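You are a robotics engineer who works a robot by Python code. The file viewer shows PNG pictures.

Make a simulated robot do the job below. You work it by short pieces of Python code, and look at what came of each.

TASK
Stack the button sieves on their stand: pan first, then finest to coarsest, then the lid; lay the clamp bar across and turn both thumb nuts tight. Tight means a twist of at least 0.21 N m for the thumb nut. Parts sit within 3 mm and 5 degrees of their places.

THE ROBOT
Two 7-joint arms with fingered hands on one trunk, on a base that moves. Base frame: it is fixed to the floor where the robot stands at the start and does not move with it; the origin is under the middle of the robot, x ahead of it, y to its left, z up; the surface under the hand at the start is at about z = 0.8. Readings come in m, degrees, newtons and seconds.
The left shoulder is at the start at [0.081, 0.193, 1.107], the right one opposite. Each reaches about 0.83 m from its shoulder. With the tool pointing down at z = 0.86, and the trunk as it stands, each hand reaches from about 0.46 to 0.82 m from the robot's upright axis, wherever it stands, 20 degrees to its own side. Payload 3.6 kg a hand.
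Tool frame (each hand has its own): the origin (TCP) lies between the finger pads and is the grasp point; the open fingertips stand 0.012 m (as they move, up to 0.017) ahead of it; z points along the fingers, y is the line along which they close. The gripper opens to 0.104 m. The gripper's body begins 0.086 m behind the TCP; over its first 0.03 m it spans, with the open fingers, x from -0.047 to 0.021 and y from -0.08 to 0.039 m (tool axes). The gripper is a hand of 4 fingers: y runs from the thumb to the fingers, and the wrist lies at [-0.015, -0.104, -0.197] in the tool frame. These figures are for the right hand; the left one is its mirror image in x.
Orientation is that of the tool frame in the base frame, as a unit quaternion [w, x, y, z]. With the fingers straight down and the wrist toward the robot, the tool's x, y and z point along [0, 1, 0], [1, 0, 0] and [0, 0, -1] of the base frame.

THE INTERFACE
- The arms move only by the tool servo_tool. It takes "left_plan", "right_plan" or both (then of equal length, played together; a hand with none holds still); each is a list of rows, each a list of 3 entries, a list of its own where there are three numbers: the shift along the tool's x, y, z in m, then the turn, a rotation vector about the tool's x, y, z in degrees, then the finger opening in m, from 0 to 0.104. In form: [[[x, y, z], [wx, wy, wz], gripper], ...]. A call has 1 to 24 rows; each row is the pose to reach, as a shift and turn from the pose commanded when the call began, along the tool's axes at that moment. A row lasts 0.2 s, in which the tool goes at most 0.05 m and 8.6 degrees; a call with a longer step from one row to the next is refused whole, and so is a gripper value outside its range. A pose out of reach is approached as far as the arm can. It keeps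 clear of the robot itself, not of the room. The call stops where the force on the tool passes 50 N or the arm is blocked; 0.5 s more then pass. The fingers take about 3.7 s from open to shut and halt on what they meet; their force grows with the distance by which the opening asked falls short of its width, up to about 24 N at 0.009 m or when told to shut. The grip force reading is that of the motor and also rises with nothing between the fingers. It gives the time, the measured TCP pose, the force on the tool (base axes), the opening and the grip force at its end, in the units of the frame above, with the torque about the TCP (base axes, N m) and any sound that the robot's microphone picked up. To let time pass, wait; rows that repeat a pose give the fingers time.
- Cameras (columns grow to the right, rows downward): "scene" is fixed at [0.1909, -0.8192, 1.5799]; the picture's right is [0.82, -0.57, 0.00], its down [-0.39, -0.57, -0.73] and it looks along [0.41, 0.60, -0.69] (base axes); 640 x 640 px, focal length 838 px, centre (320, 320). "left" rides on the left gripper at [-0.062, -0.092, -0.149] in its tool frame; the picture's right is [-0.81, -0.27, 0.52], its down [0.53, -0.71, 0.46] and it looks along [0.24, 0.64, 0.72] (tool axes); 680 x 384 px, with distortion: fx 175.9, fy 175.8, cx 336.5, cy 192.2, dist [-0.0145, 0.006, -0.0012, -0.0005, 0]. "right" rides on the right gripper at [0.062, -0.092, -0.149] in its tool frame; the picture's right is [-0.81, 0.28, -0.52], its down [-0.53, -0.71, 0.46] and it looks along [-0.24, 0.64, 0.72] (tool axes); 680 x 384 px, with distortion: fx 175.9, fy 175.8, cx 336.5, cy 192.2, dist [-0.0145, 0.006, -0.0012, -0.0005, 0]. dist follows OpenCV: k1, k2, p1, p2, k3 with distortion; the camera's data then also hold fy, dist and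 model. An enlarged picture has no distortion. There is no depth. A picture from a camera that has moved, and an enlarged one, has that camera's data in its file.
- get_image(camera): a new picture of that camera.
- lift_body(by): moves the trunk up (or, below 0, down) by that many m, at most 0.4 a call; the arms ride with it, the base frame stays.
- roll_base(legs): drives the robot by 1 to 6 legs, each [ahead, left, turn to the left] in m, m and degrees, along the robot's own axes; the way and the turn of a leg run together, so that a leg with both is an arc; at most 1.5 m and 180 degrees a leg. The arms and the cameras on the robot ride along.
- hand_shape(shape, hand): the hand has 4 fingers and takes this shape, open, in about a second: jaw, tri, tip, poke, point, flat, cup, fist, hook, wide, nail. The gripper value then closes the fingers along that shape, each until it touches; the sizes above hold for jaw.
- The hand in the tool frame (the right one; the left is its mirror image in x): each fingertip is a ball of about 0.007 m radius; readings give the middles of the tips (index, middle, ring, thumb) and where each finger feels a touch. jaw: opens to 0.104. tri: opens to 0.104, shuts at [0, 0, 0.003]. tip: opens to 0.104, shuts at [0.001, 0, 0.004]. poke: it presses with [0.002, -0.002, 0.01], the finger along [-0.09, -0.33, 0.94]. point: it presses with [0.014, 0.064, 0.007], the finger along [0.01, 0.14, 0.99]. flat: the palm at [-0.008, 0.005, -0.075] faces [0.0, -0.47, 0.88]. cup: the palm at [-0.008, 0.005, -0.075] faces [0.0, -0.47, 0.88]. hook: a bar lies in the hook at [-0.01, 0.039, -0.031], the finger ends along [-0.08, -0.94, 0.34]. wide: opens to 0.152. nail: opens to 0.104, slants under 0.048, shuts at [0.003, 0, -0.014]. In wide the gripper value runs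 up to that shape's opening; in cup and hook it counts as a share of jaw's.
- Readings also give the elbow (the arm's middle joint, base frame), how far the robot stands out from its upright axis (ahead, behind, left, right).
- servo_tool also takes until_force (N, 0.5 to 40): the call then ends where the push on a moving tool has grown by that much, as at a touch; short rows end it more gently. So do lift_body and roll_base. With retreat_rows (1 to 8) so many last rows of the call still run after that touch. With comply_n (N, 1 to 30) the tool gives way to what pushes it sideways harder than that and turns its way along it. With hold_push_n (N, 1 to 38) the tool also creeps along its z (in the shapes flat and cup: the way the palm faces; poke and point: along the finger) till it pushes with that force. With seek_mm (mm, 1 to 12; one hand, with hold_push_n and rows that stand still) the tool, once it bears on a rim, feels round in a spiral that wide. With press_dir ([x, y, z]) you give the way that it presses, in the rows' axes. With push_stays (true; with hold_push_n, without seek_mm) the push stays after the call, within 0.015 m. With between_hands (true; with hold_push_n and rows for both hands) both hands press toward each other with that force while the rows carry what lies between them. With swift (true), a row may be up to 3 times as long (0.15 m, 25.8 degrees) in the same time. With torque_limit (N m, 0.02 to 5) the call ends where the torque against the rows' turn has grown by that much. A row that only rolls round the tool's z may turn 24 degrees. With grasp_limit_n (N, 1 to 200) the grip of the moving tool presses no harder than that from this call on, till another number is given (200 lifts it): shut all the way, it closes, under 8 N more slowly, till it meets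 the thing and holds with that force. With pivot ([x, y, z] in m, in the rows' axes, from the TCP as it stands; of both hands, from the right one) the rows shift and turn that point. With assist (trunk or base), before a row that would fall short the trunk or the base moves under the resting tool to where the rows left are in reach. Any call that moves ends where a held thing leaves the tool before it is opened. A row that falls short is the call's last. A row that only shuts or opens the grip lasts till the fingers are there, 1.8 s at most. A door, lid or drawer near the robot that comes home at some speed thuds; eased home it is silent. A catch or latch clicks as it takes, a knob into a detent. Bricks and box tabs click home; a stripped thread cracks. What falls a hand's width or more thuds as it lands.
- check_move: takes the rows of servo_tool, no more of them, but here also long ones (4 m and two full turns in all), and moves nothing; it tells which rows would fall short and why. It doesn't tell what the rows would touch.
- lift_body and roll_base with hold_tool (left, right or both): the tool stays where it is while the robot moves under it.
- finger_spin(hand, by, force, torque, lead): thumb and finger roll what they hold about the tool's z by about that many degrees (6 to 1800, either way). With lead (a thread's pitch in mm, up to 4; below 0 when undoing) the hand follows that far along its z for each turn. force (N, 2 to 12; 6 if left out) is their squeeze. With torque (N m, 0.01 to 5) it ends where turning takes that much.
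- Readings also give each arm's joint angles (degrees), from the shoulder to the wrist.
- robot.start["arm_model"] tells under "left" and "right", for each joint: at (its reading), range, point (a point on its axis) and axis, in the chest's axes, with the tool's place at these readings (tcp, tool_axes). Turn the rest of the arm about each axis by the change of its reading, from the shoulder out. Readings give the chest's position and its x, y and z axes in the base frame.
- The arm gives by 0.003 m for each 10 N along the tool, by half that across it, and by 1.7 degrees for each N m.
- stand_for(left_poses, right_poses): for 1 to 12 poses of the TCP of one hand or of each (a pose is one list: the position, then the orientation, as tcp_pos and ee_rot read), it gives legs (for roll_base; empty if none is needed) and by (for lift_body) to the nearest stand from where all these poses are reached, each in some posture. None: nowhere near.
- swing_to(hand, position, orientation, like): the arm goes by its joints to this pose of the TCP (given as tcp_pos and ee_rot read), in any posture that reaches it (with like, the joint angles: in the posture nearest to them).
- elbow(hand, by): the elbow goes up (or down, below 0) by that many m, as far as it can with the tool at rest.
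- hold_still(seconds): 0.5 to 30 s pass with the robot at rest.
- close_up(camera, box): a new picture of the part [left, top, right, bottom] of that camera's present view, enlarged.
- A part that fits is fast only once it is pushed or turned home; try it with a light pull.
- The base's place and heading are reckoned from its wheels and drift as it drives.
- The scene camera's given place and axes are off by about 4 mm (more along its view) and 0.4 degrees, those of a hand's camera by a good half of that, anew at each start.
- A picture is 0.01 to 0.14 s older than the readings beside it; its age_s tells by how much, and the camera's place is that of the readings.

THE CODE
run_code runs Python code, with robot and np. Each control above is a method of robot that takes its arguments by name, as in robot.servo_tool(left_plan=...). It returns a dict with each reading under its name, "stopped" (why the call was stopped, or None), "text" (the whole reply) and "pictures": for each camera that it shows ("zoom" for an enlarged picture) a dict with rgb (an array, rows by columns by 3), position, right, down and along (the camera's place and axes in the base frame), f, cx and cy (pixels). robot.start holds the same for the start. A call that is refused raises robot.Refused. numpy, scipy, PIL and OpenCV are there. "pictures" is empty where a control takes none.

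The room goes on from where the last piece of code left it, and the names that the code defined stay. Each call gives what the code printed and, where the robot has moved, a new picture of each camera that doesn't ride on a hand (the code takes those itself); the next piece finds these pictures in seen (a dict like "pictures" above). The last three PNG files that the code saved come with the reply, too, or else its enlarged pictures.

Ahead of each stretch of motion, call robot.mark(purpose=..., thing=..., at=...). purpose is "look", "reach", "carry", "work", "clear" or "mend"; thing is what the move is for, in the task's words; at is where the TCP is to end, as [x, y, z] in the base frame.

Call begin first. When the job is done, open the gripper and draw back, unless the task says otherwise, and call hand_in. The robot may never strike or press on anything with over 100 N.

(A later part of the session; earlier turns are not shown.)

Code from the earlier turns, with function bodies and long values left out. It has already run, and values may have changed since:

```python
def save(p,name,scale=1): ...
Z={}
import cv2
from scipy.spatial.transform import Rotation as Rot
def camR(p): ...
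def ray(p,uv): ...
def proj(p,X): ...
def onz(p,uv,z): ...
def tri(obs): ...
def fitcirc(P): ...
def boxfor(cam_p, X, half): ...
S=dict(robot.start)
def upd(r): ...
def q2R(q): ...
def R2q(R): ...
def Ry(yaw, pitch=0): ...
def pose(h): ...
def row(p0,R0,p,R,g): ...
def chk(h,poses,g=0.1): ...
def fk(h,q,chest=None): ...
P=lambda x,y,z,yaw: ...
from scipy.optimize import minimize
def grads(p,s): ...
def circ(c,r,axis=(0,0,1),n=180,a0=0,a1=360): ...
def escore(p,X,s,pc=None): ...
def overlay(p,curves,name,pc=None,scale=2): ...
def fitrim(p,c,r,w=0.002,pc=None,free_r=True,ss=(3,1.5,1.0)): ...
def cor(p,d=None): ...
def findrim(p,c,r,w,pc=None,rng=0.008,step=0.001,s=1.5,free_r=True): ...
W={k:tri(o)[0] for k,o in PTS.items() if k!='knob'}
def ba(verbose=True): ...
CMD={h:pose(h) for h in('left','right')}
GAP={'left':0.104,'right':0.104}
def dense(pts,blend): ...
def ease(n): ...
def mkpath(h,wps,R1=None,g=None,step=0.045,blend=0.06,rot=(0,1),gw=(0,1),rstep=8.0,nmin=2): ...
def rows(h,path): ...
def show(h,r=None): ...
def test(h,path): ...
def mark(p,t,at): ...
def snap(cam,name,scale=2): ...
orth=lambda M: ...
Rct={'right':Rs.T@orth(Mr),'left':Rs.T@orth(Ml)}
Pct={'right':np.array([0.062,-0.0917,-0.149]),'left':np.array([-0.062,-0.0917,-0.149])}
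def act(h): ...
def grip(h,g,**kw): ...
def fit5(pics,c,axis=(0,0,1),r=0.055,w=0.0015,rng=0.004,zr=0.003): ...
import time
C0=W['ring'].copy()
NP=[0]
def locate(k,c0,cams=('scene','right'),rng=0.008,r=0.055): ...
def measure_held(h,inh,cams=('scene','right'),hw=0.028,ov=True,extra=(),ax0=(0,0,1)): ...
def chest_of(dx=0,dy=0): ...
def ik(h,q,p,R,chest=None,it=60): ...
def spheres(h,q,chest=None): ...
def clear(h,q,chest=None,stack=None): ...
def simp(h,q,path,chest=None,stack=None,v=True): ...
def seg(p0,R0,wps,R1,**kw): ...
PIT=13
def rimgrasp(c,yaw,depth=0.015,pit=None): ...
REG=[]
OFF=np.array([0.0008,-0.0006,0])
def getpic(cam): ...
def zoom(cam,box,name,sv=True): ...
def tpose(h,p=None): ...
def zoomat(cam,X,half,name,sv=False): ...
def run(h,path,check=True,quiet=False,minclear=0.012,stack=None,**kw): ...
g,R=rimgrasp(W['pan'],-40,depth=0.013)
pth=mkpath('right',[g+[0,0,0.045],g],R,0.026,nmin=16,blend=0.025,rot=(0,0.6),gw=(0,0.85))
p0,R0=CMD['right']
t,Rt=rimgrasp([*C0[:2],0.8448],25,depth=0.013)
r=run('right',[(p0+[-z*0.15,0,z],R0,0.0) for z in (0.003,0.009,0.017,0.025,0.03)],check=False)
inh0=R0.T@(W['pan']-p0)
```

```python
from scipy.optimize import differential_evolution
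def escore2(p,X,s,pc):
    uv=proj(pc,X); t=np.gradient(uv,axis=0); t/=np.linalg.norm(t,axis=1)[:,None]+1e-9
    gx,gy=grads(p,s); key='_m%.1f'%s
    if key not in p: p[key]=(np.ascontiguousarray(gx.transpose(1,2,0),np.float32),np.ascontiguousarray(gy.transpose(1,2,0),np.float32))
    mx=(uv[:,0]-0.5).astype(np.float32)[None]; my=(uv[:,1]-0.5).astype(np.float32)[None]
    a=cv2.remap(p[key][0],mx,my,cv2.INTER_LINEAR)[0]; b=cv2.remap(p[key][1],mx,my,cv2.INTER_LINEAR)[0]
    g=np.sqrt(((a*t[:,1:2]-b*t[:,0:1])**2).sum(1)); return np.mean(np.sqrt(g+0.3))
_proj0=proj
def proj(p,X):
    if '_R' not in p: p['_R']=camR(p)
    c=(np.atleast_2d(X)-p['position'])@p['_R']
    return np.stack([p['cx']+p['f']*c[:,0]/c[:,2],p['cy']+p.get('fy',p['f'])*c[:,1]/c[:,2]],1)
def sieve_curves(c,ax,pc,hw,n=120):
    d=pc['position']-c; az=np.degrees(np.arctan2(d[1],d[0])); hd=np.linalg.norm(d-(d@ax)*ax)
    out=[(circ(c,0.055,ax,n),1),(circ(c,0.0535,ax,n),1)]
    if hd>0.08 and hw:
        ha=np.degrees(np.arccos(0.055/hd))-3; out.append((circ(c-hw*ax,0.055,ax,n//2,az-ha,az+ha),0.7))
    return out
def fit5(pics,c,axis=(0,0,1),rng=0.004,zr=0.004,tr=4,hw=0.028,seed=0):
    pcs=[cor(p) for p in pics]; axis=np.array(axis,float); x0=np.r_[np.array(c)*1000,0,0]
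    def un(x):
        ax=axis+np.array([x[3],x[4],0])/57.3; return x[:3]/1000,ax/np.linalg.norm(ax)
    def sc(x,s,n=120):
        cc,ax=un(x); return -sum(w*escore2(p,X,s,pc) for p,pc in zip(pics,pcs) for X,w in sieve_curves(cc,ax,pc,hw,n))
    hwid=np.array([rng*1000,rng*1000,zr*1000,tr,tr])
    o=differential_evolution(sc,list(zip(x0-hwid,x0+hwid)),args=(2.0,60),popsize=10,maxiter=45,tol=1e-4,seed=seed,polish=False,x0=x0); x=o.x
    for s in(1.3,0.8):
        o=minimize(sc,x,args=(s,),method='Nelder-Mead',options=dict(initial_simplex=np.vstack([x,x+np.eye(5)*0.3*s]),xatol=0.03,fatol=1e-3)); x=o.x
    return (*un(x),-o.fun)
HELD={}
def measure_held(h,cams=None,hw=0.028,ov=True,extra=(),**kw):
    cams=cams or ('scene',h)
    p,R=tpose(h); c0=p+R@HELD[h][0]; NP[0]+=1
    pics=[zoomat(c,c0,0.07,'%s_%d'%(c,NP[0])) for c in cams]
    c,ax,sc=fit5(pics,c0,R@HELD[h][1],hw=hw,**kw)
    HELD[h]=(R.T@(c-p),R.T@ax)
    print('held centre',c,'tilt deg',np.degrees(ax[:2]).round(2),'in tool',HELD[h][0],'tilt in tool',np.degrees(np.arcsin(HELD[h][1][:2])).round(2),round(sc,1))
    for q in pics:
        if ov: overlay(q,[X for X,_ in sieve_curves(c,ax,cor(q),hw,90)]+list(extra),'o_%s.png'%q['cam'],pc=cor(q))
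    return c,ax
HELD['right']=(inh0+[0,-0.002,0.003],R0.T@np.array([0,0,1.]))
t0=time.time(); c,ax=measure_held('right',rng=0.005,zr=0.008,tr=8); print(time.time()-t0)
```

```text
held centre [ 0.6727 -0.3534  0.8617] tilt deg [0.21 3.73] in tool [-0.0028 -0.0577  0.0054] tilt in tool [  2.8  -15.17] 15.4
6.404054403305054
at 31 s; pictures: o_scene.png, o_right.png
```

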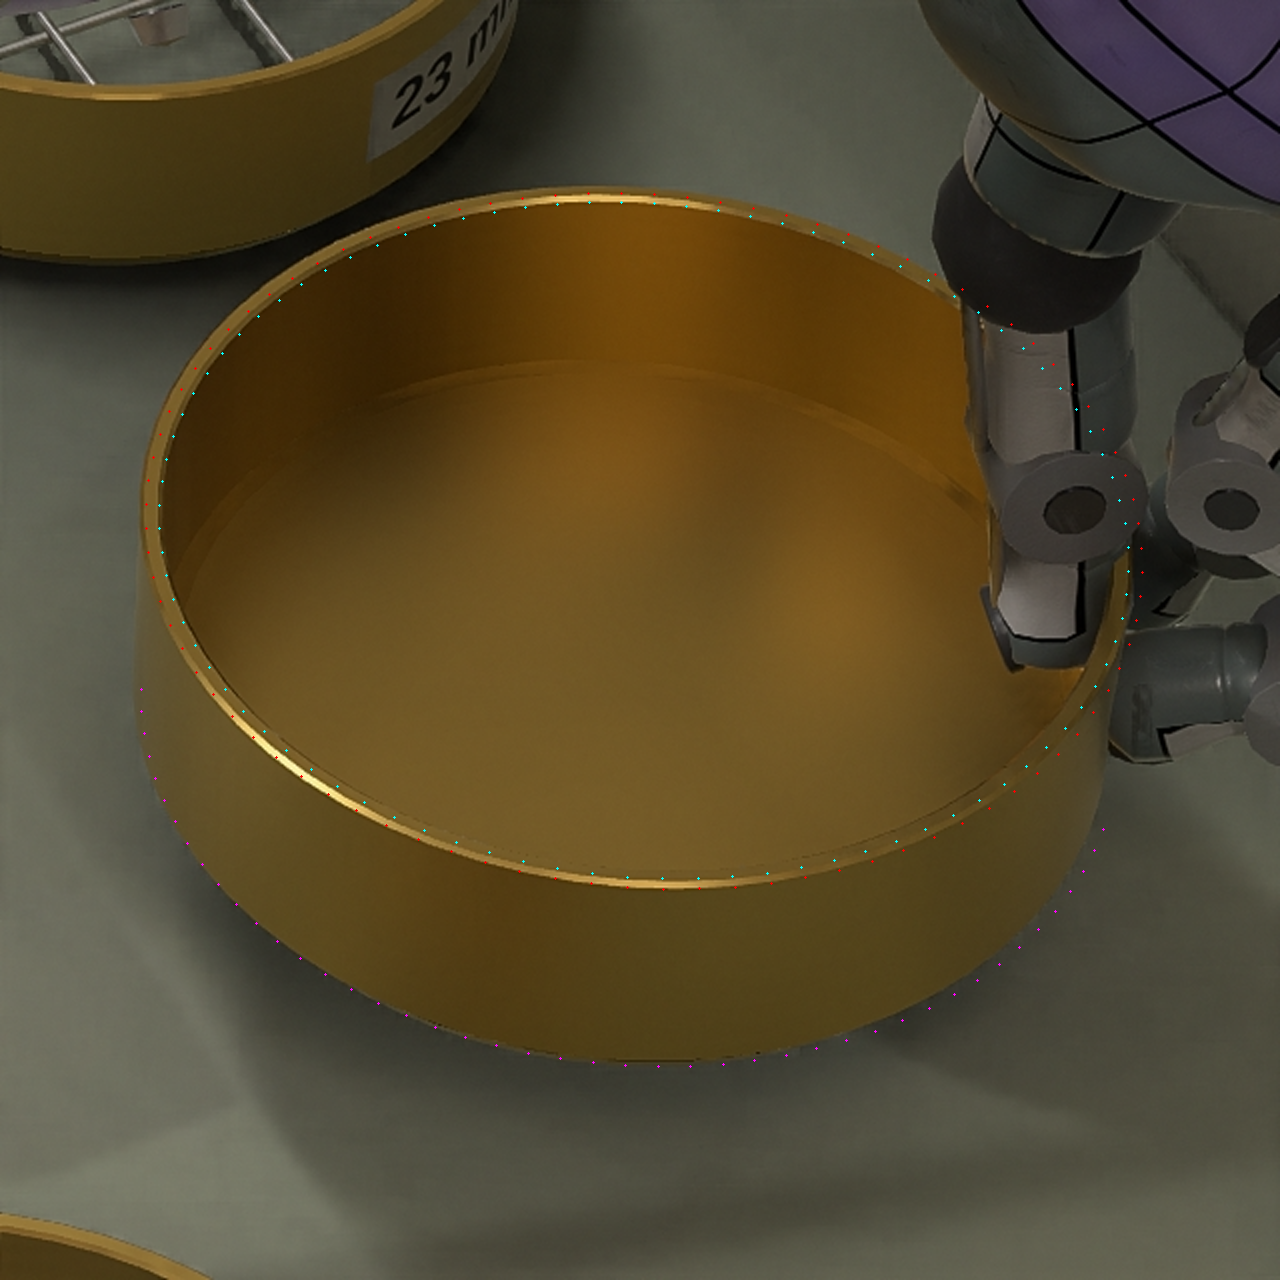

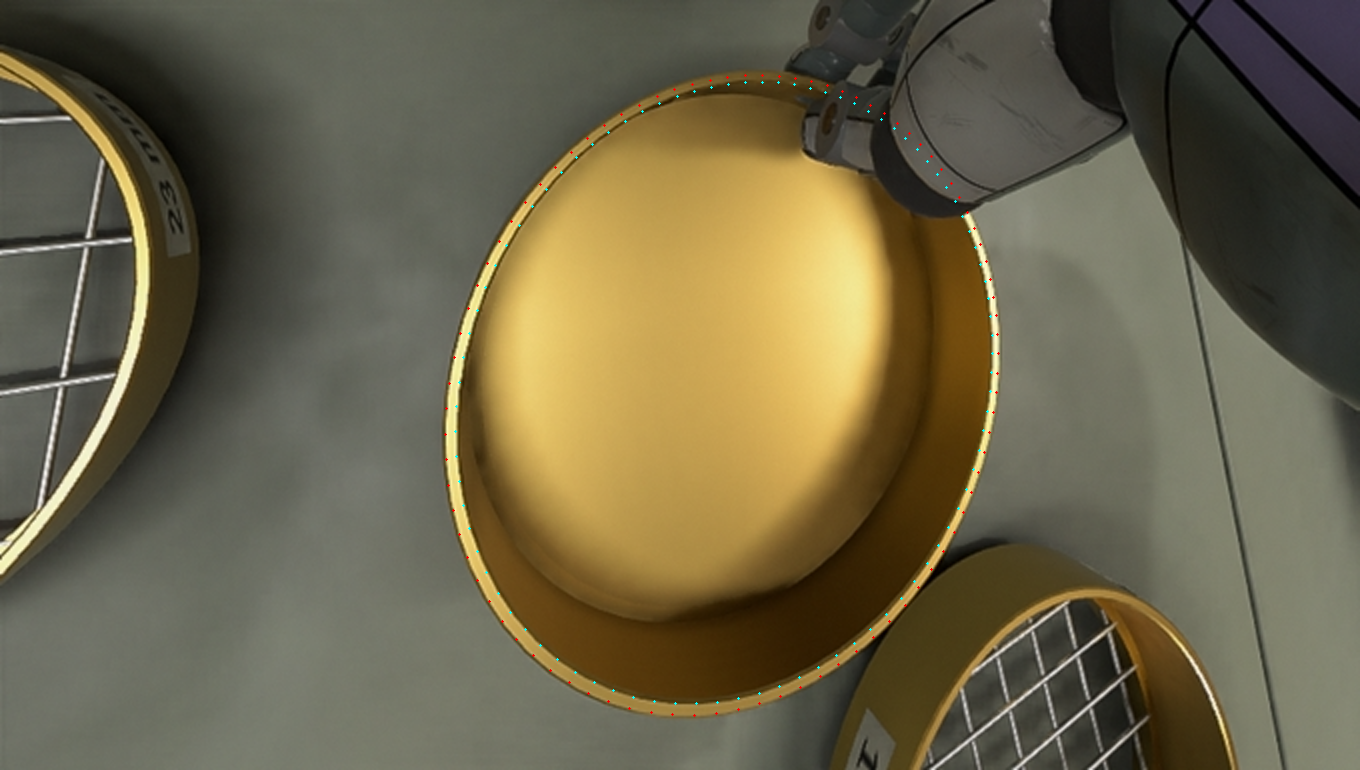

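```python
def placepose(h,c,yaw,level=True):
    # tool pose that puts the held rim centre at c, axis vertical, heading yaw
    v,a=HELD[h]; R=Ry(yaw,PIT); w=R@a
    rv=np.cross(w,[0,0,1]); R=Rot.from_rotvec(rv/np.linalg.norm(rv)*np.arcsin(np.linalg.norm(rv))).as_matrix()@R if np.linalg.norm(rv)>1e-6 else R
    return np.array(c)-R@v,R
HELD['right']=(np.array([-0.002,-0.058,0.005]),Ry(0,15).T@[0,0,1.])
ov_,Rt=placepose('right',[*C0[:2],1.05],25)
p0,R0=CMD['right']
pth=mkpath('right',[p0+[-0.01,0.003,0.05],np.r_[(p0*0.55+ov_*0.45)[:2],1.055],ov_],Rt,step=0.035,blend=0.07,rot=(0.12,0.95))
print(len(pth)); print(np.array([p+R@HELD['right'][0] for p,R,_ in pth]))
r=run('right',pth); print(S['right_fingertips'])
c,ax=measure_held('right',rng=0.005,zr=0.008,tr=8)
```

```text
14
[[ 0.6688 -0.3509  0.8724]
 [ 0.6619 -0.3471  0.8953]
 [ 0.6462 -0.3409  0.9263]
 [ 0.6267 -0.334   0.9548]
 [ 0.6065 -0.3258  0.9817]
 [ 0.5869 -0.3176  1.0084]
 [ 0.5663 -0.3083  1.0328]
 [ 0.5421 -0.296   1.0502]
 [ 0.5159 -0.2816  1.0584]
 [ 0.4895 -0.2667  1.058 ]
 [ 0.4639 -0.2517  1.0551]
 [ 0.4408 -0.2376  1.0524]
 [ 0.4256 -0.2266  1.0507]
 [ 0.4197 -0.222   1.05  ]]
t 33.9 stopped: None | tcp [ 0.4708 -0.1954  1.0407] err mm [-0.1  0.5  0.9] rot err [ 0.34 -0.12 -0.17] F [0.3, -0.2, -2.4] T [0.06, -0.09, 0.03] gap 0.0 grip 24.4
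   elbow [0.2376, -0.4081, 1.1459] q [-4.9, 95.0, 68.3, 129.0, 105.6, -90.2, 21.6] chest [0.1763, 0.0903, 1.118]
    {'right_touch': [[0.0071, -0.0031, 0.0054], [-0.0091, -0.0012, 0.006], None, [-0.0013, -0.0041, 0.0006]], "right joints allow a turn about the tool's z of": [150.0, -170.0]}
   actual [ 0.4731 -0.1959  1.0392] err mm [ 2.2  0.  -0.6] rot [0.32 0.06 0.16]
[[0.008, 0.0013, 0.0049], [-0.0096, 0.0029, 0.003], [-0.0253, -0.0044, -0.0652], [-0.0007, -0.0078, 0.0029]]
held centre [ 0.4233 -0.2259  1.048 ] tilt deg [-1.    1.04] in tool [-0.0059 -0.0581  0.0063] tilt in tool [  1.68 -15.38] 12.7
at 34 s; pictures: scene, o_scene.png, o_right.png
```

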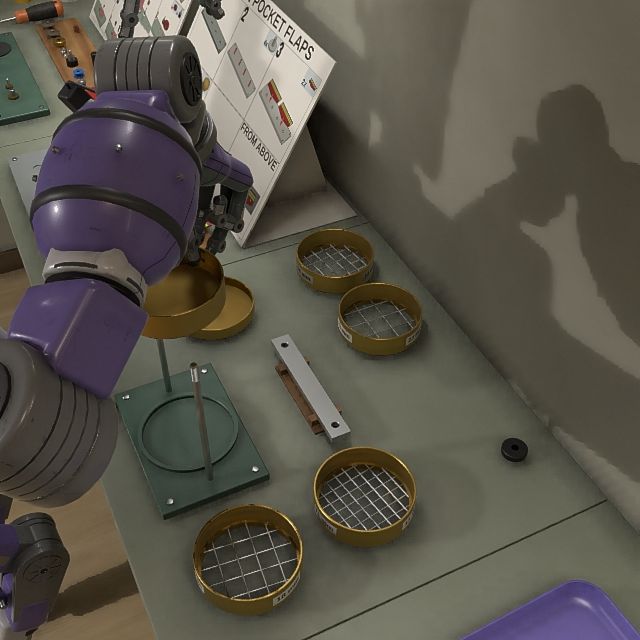

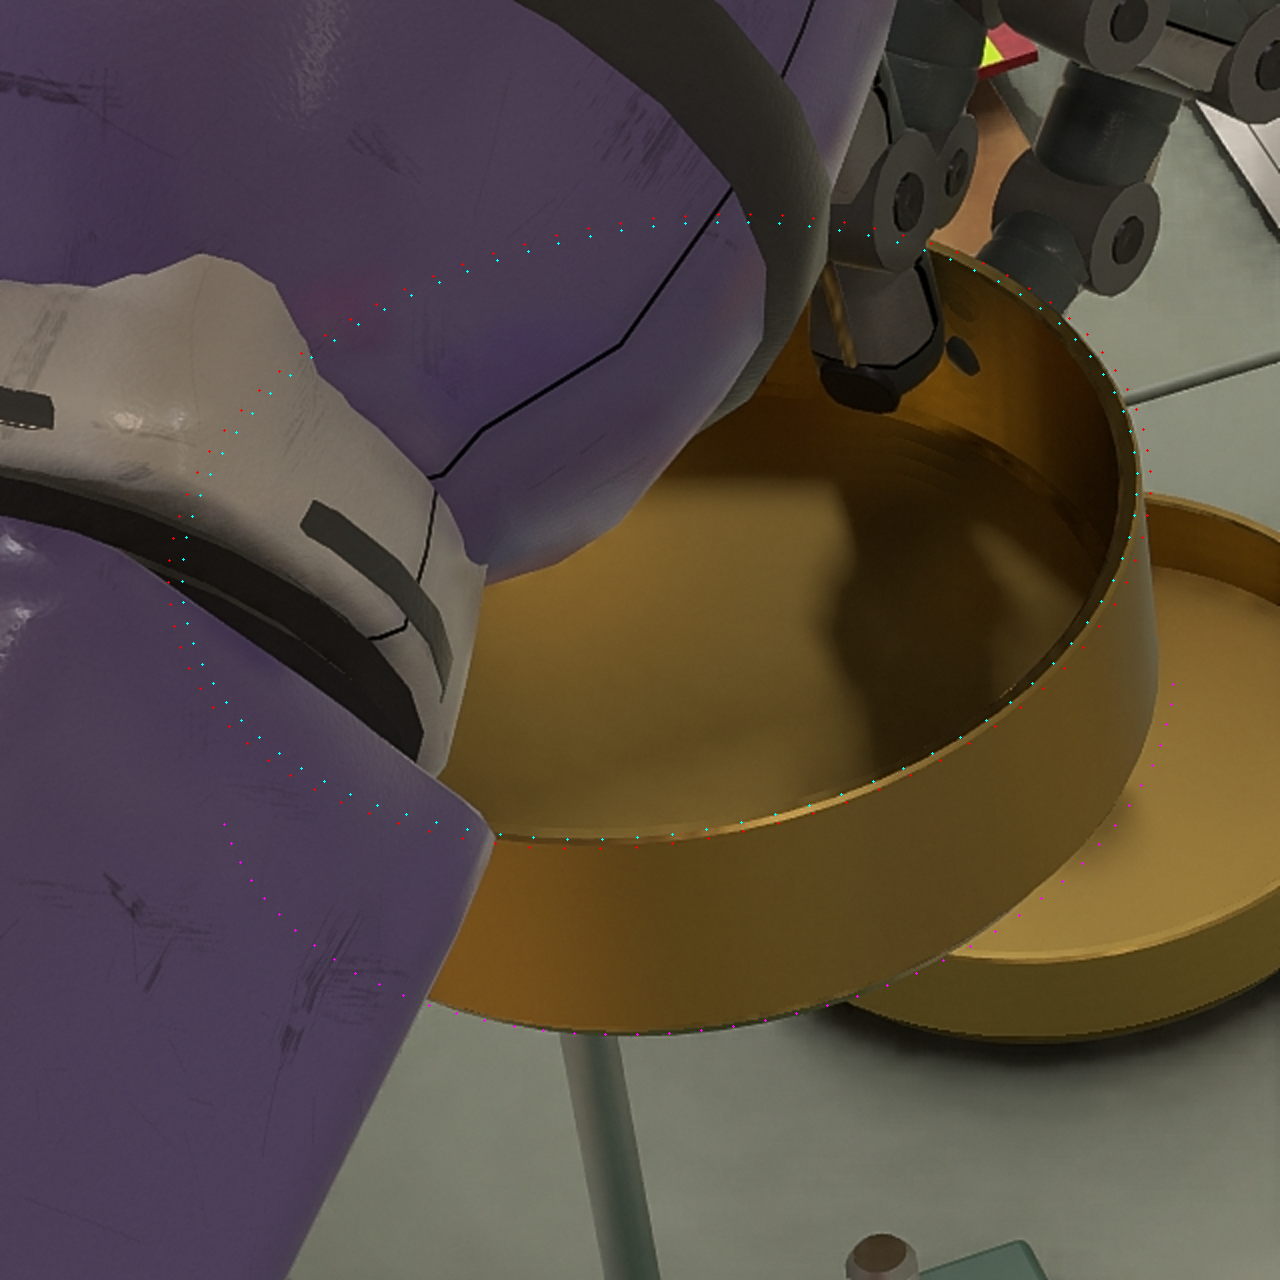

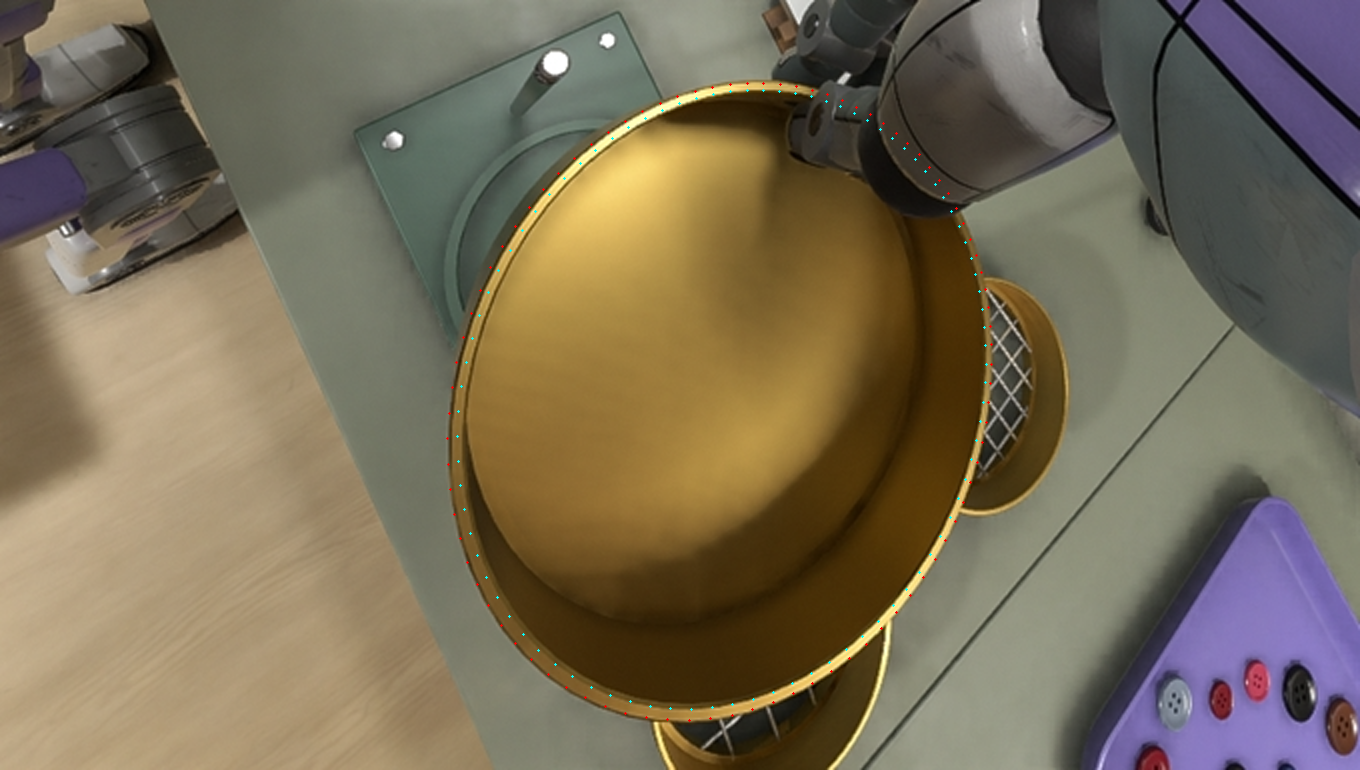

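```python
q=Z['right_%d'%NP[0]]
for k,uv in(('bolt_nl',(394,140)),('bolt_fl',(607,40)),('rodL_top',(555,63))):
    print(k,((onz(cor(q),np.array(uv)/2,W[k][2])-W[k])*1000).round(1))
HELD['right']=(HELD['right'][0],Ry(0,15.2).T@[0,0.01,1.]/np.hypot(0.01,1))
hv,Rt=placepose('right',[*C0[:2],0.860],25); hv-=np.array([0.001,0,0])
pth=mkpath('right',[np.r_[hv[:2],1.01],hv],Rt,step=0.03,blend=0.02,rot=(0,0.4))
r=run('right',pth); print(S['right_fingertips'])
RING=[circ(C0,0.058,n=90),circ(C0,0.0535,n=90)]
c,ax=measure_held('right',extra=RING)
```

```text
bolt_nl [ 0.4 -0.   0. ]
bolt_fl [0.1 0.7 0. ]
rodL_top [ 0.9 -0.5  0. ]
t 36.2 stopped: None | tcp [ 0.4707 -0.1901  0.8506] err mm [ 2.1  2.1 -0.3] rot err [-0.15  0.04 -0.15] F [0.6, 0.2, -1.7] T [0.06, -0.05, 0.0] gap 0.0 grip 23.7
   elbow [0.2161, -0.4161, 1.0949] q [-21.4, 88.0, 45.0, 137.5, 74.6, -64.7, 24.0] chest [0.1764, 0.0903, 1.118]
    {'right_touch': [[0.0067, -0.0042, 0.0042], [-0.0083, 0.001, 0.0053], None, [0.0002, -0.0044, -0.0005]], "right joints allow a turn about the tool's z of": [20.0, -210.0]}
   actual [ 0.47   -0.1901  0.85  ] err mm [ 1.5  2.1 -0.9] rot [ 0.01 -0.14  0.05]
[[0.0072, 0.0005, 0.0032], [-0.0068, 0.005, 0.0045], [-0.0253, -0.0044, -0.0652], [-0.0025, -0.0087, 0.0023]]
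held centre [ 0.4278 -0.2285  0.8607] tilt deg [ 4.32 -2.96] in tool [-0.0168 -0.0554  0.0037] tilt in tool [ -4.   -12.37] 16.7
at 36 s; pictures: scene, o_scene.png, o_right.png
```

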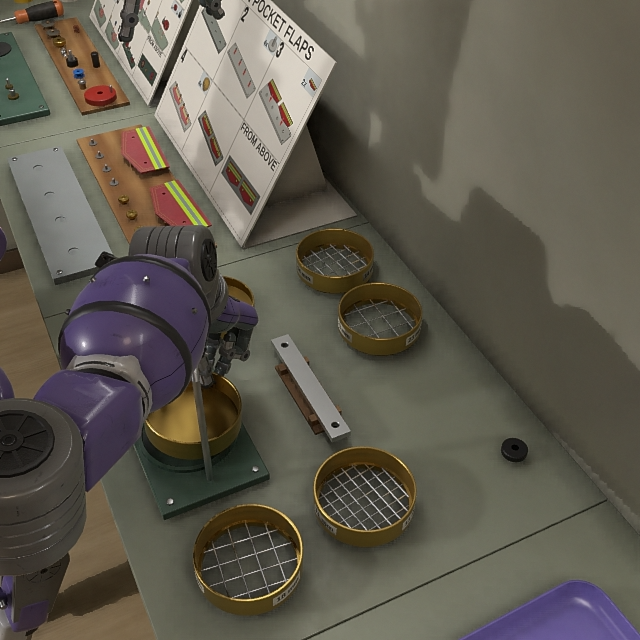

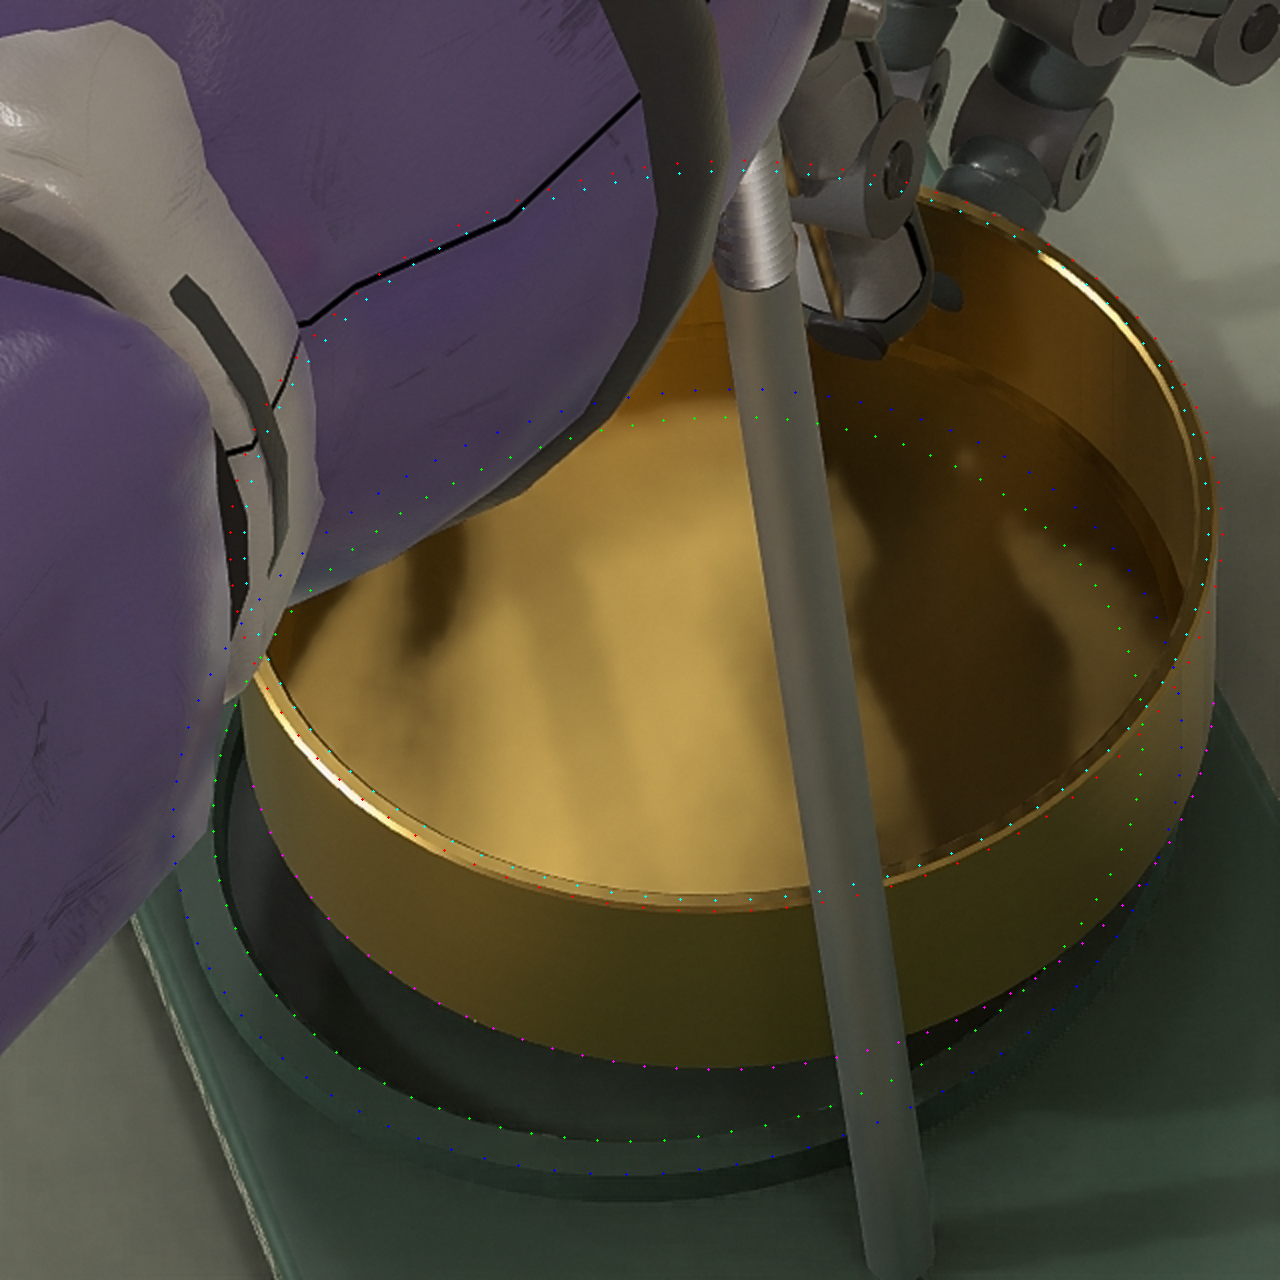

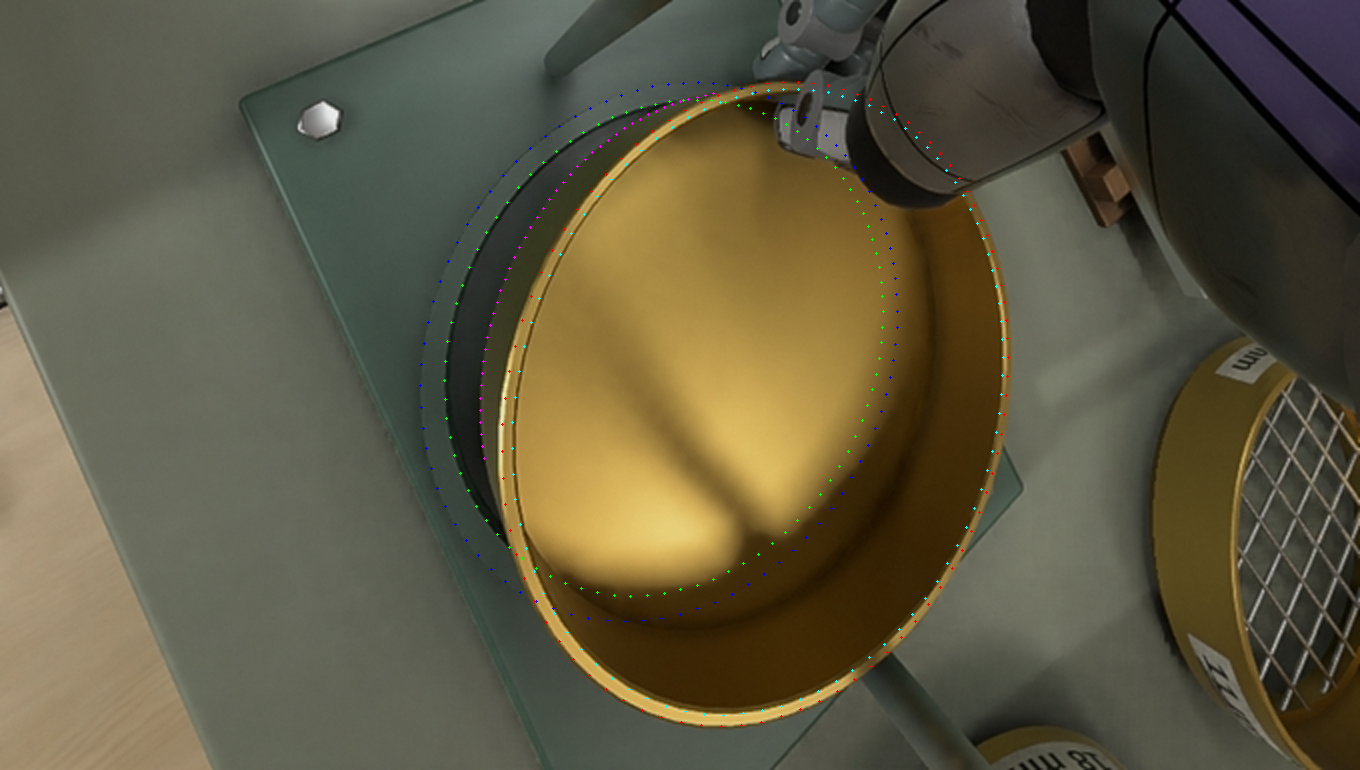

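```python
hv,Rt=placepose('right',[*C0[:2],0.854],19)
pa,Ra=tpose('right'); hv=hv-(pa-CMD['right'][0])*0.6
pth=mkpath('right',[hv],Rt,step=0.03,rstep=5,nmin=3)
r=run('right',pth,minclear=0.008); print(S['right_fingertips'])
c,ax=measure_held('right',extra=RING,rng=0.006,tr=5); print('skirt off mm',((c-0.034*ax-C0)*1000).round(1))
```

```text
t 37.1 stopped: None | tcp [ 0.4667 -0.1878  0.8449] err mm [ 1.1  2.2 -0.2] rot err [ 0.21 -0.09 -0.13] F [-0.4, 0.4, -2.1] T [0.1, -0.07, 0.0] gap 0.0 grip 23.8
   elbow [0.2104, -0.4159, 1.0924] q [-22.3, 87.2, 43.4, 142.9, 62.6, -66.3, 36.5] chest [0.1764, 0.0903, 1.118]
    {'right_touch': [[0.0057, -0.0029, 0.0037], [-0.0065, 0.0007, 0.0052], None, [0.0003, -0.0042, 0.0012]], "right joints allow a turn about the tool's z of": [0.0, -220.0]}
   actual [ 0.4686 -0.1884  0.8448] err mm [ 3.1  1.6 -0.3] rot [0.2  0.06 0.  ]
[[0.0071, 0.0007, 0.0023], [-0.0066, 0.0036, 0.0045], [-0.0253, -0.0044, -0.0652], [-0.0015, -0.0077, 0.0026]]
held centre [ 0.4189 -0.218   0.8545] tilt deg [-1.96  1.27] in tool [-0.0124 -0.0572  0.0034] tilt in tool [ -1.95 -13.83] 14.7
skirt off mm [0.4 3.2 3.9]
at 37 s; pictures: scene, o_scene.png, o_right.png
```

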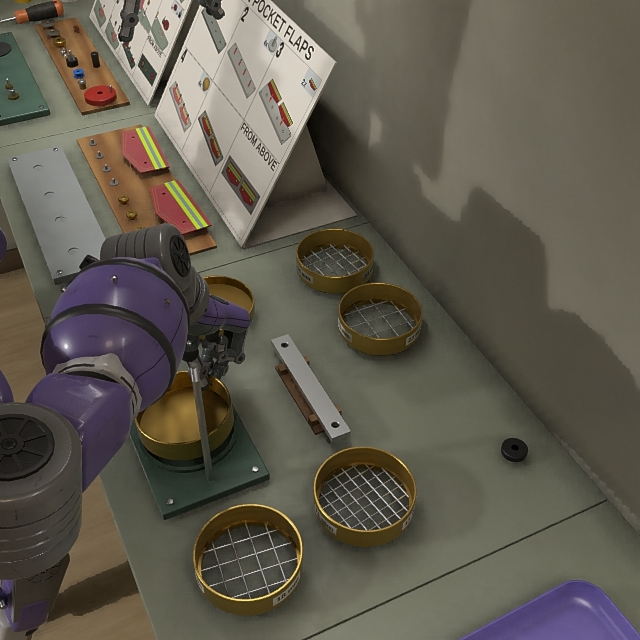

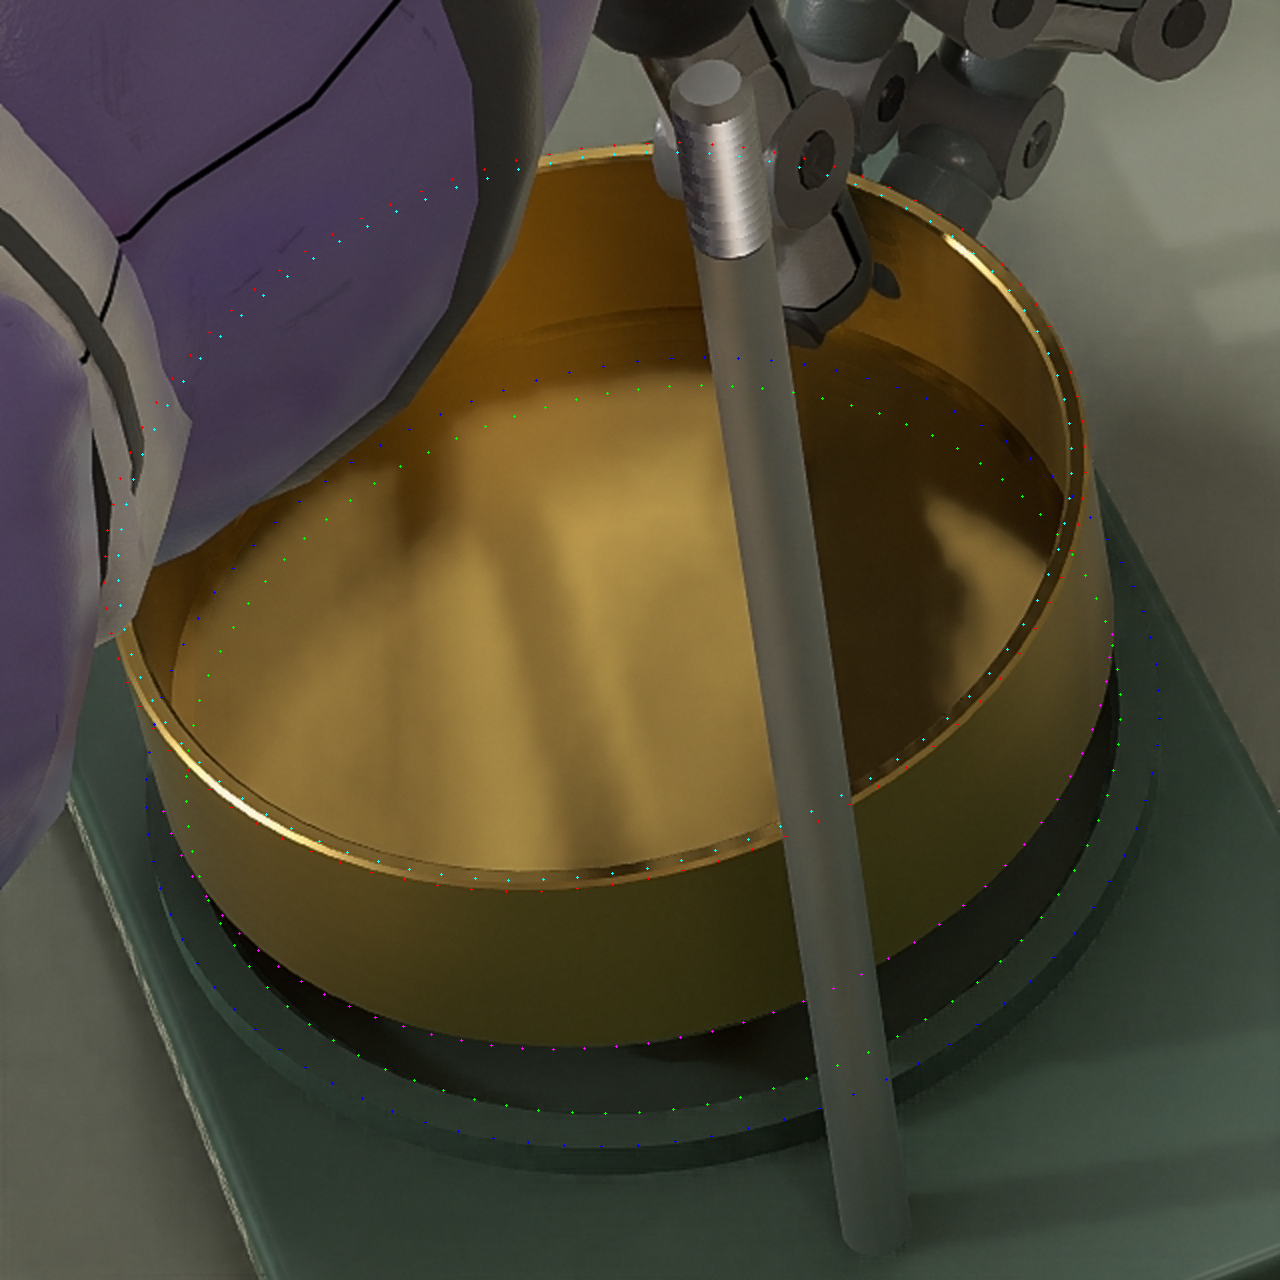

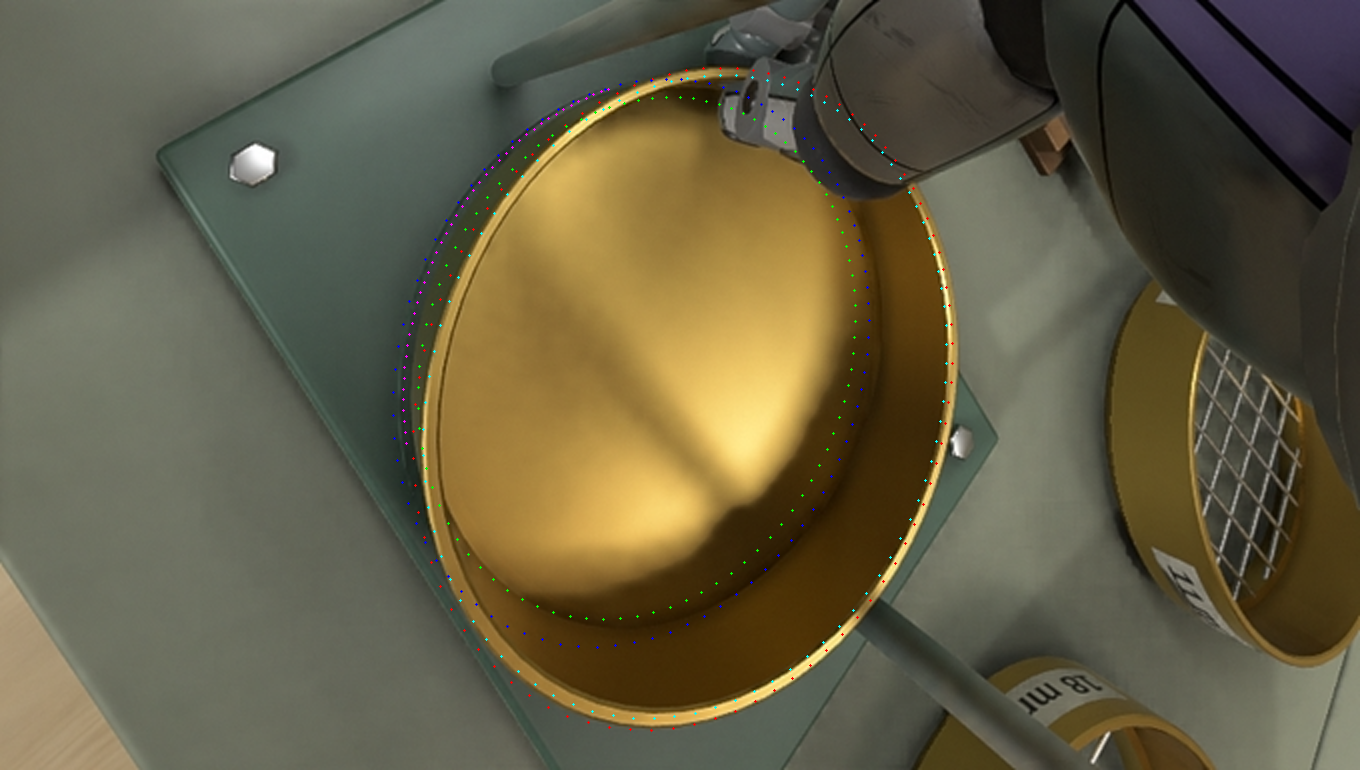

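```python
p0,R0=CMD['right']; d=np.array([-0.0002,-0.0040,0])
pth=[(p0+d*a+[0,0,-z],R0,0.0) for a,z in((0.7,0.001),(1,0.004),(1,0.008),(1,0.011))]
r=run('right',pth,check=False); print(S['right_fingertips'])
c,ax=measure_held('right',extra=RING,rng=0.006,tr=5); print('skirt off mm',((c-0.034*ax-C0)*1000).round(1))
```

```text
t 38.2 stopped: None | tcp [ 0.4664 -0.192   0.8342] err mm [1.  2.  0.1] rot err [0.2  0.07 0.02] F [1.3, -0.2, 0.4] T [0.09, -0.02, 0.03] gap 0.0 grip 24.1
   elbow [0.2063, -0.4138, 1.0916] q [-23.1, 86.7, 42.1, 142.0, 61.0, -64.8, 35.6] chest [0.1765, 0.0903, 1.118]
    {'right_touch': [[0.0056, -0.0036, 0.0045], [-0.007, 0.0002, 0.005], None, [0.0015, -0.0035, 0.0017]], "right joints allow a turn about the tool's z of": [0.0, -220.0]}
   actual [ 0.4689 -0.1928  0.8353] err mm [3.5 1.2 1.3] rot [0.13 0.12 0.13]
[[0.0083, 0.0008, 0.0022], [-0.0072, 0.004, 0.0039], [-0.0253, -0.0044, -0.0652], [0.0, -0.0084, 0.003]]
held centre [ 0.4196 -0.2223  0.8442] tilt deg [-0.38  1.78] in tool [-0.0123 -0.0567  0.0043] tilt in tool [ -2.03 -12.24] 15.0
skirt off mm [ 0.  -1.4 -6.4]
at 38 s; pictures: scene, o_scene.png, o_right.png
```

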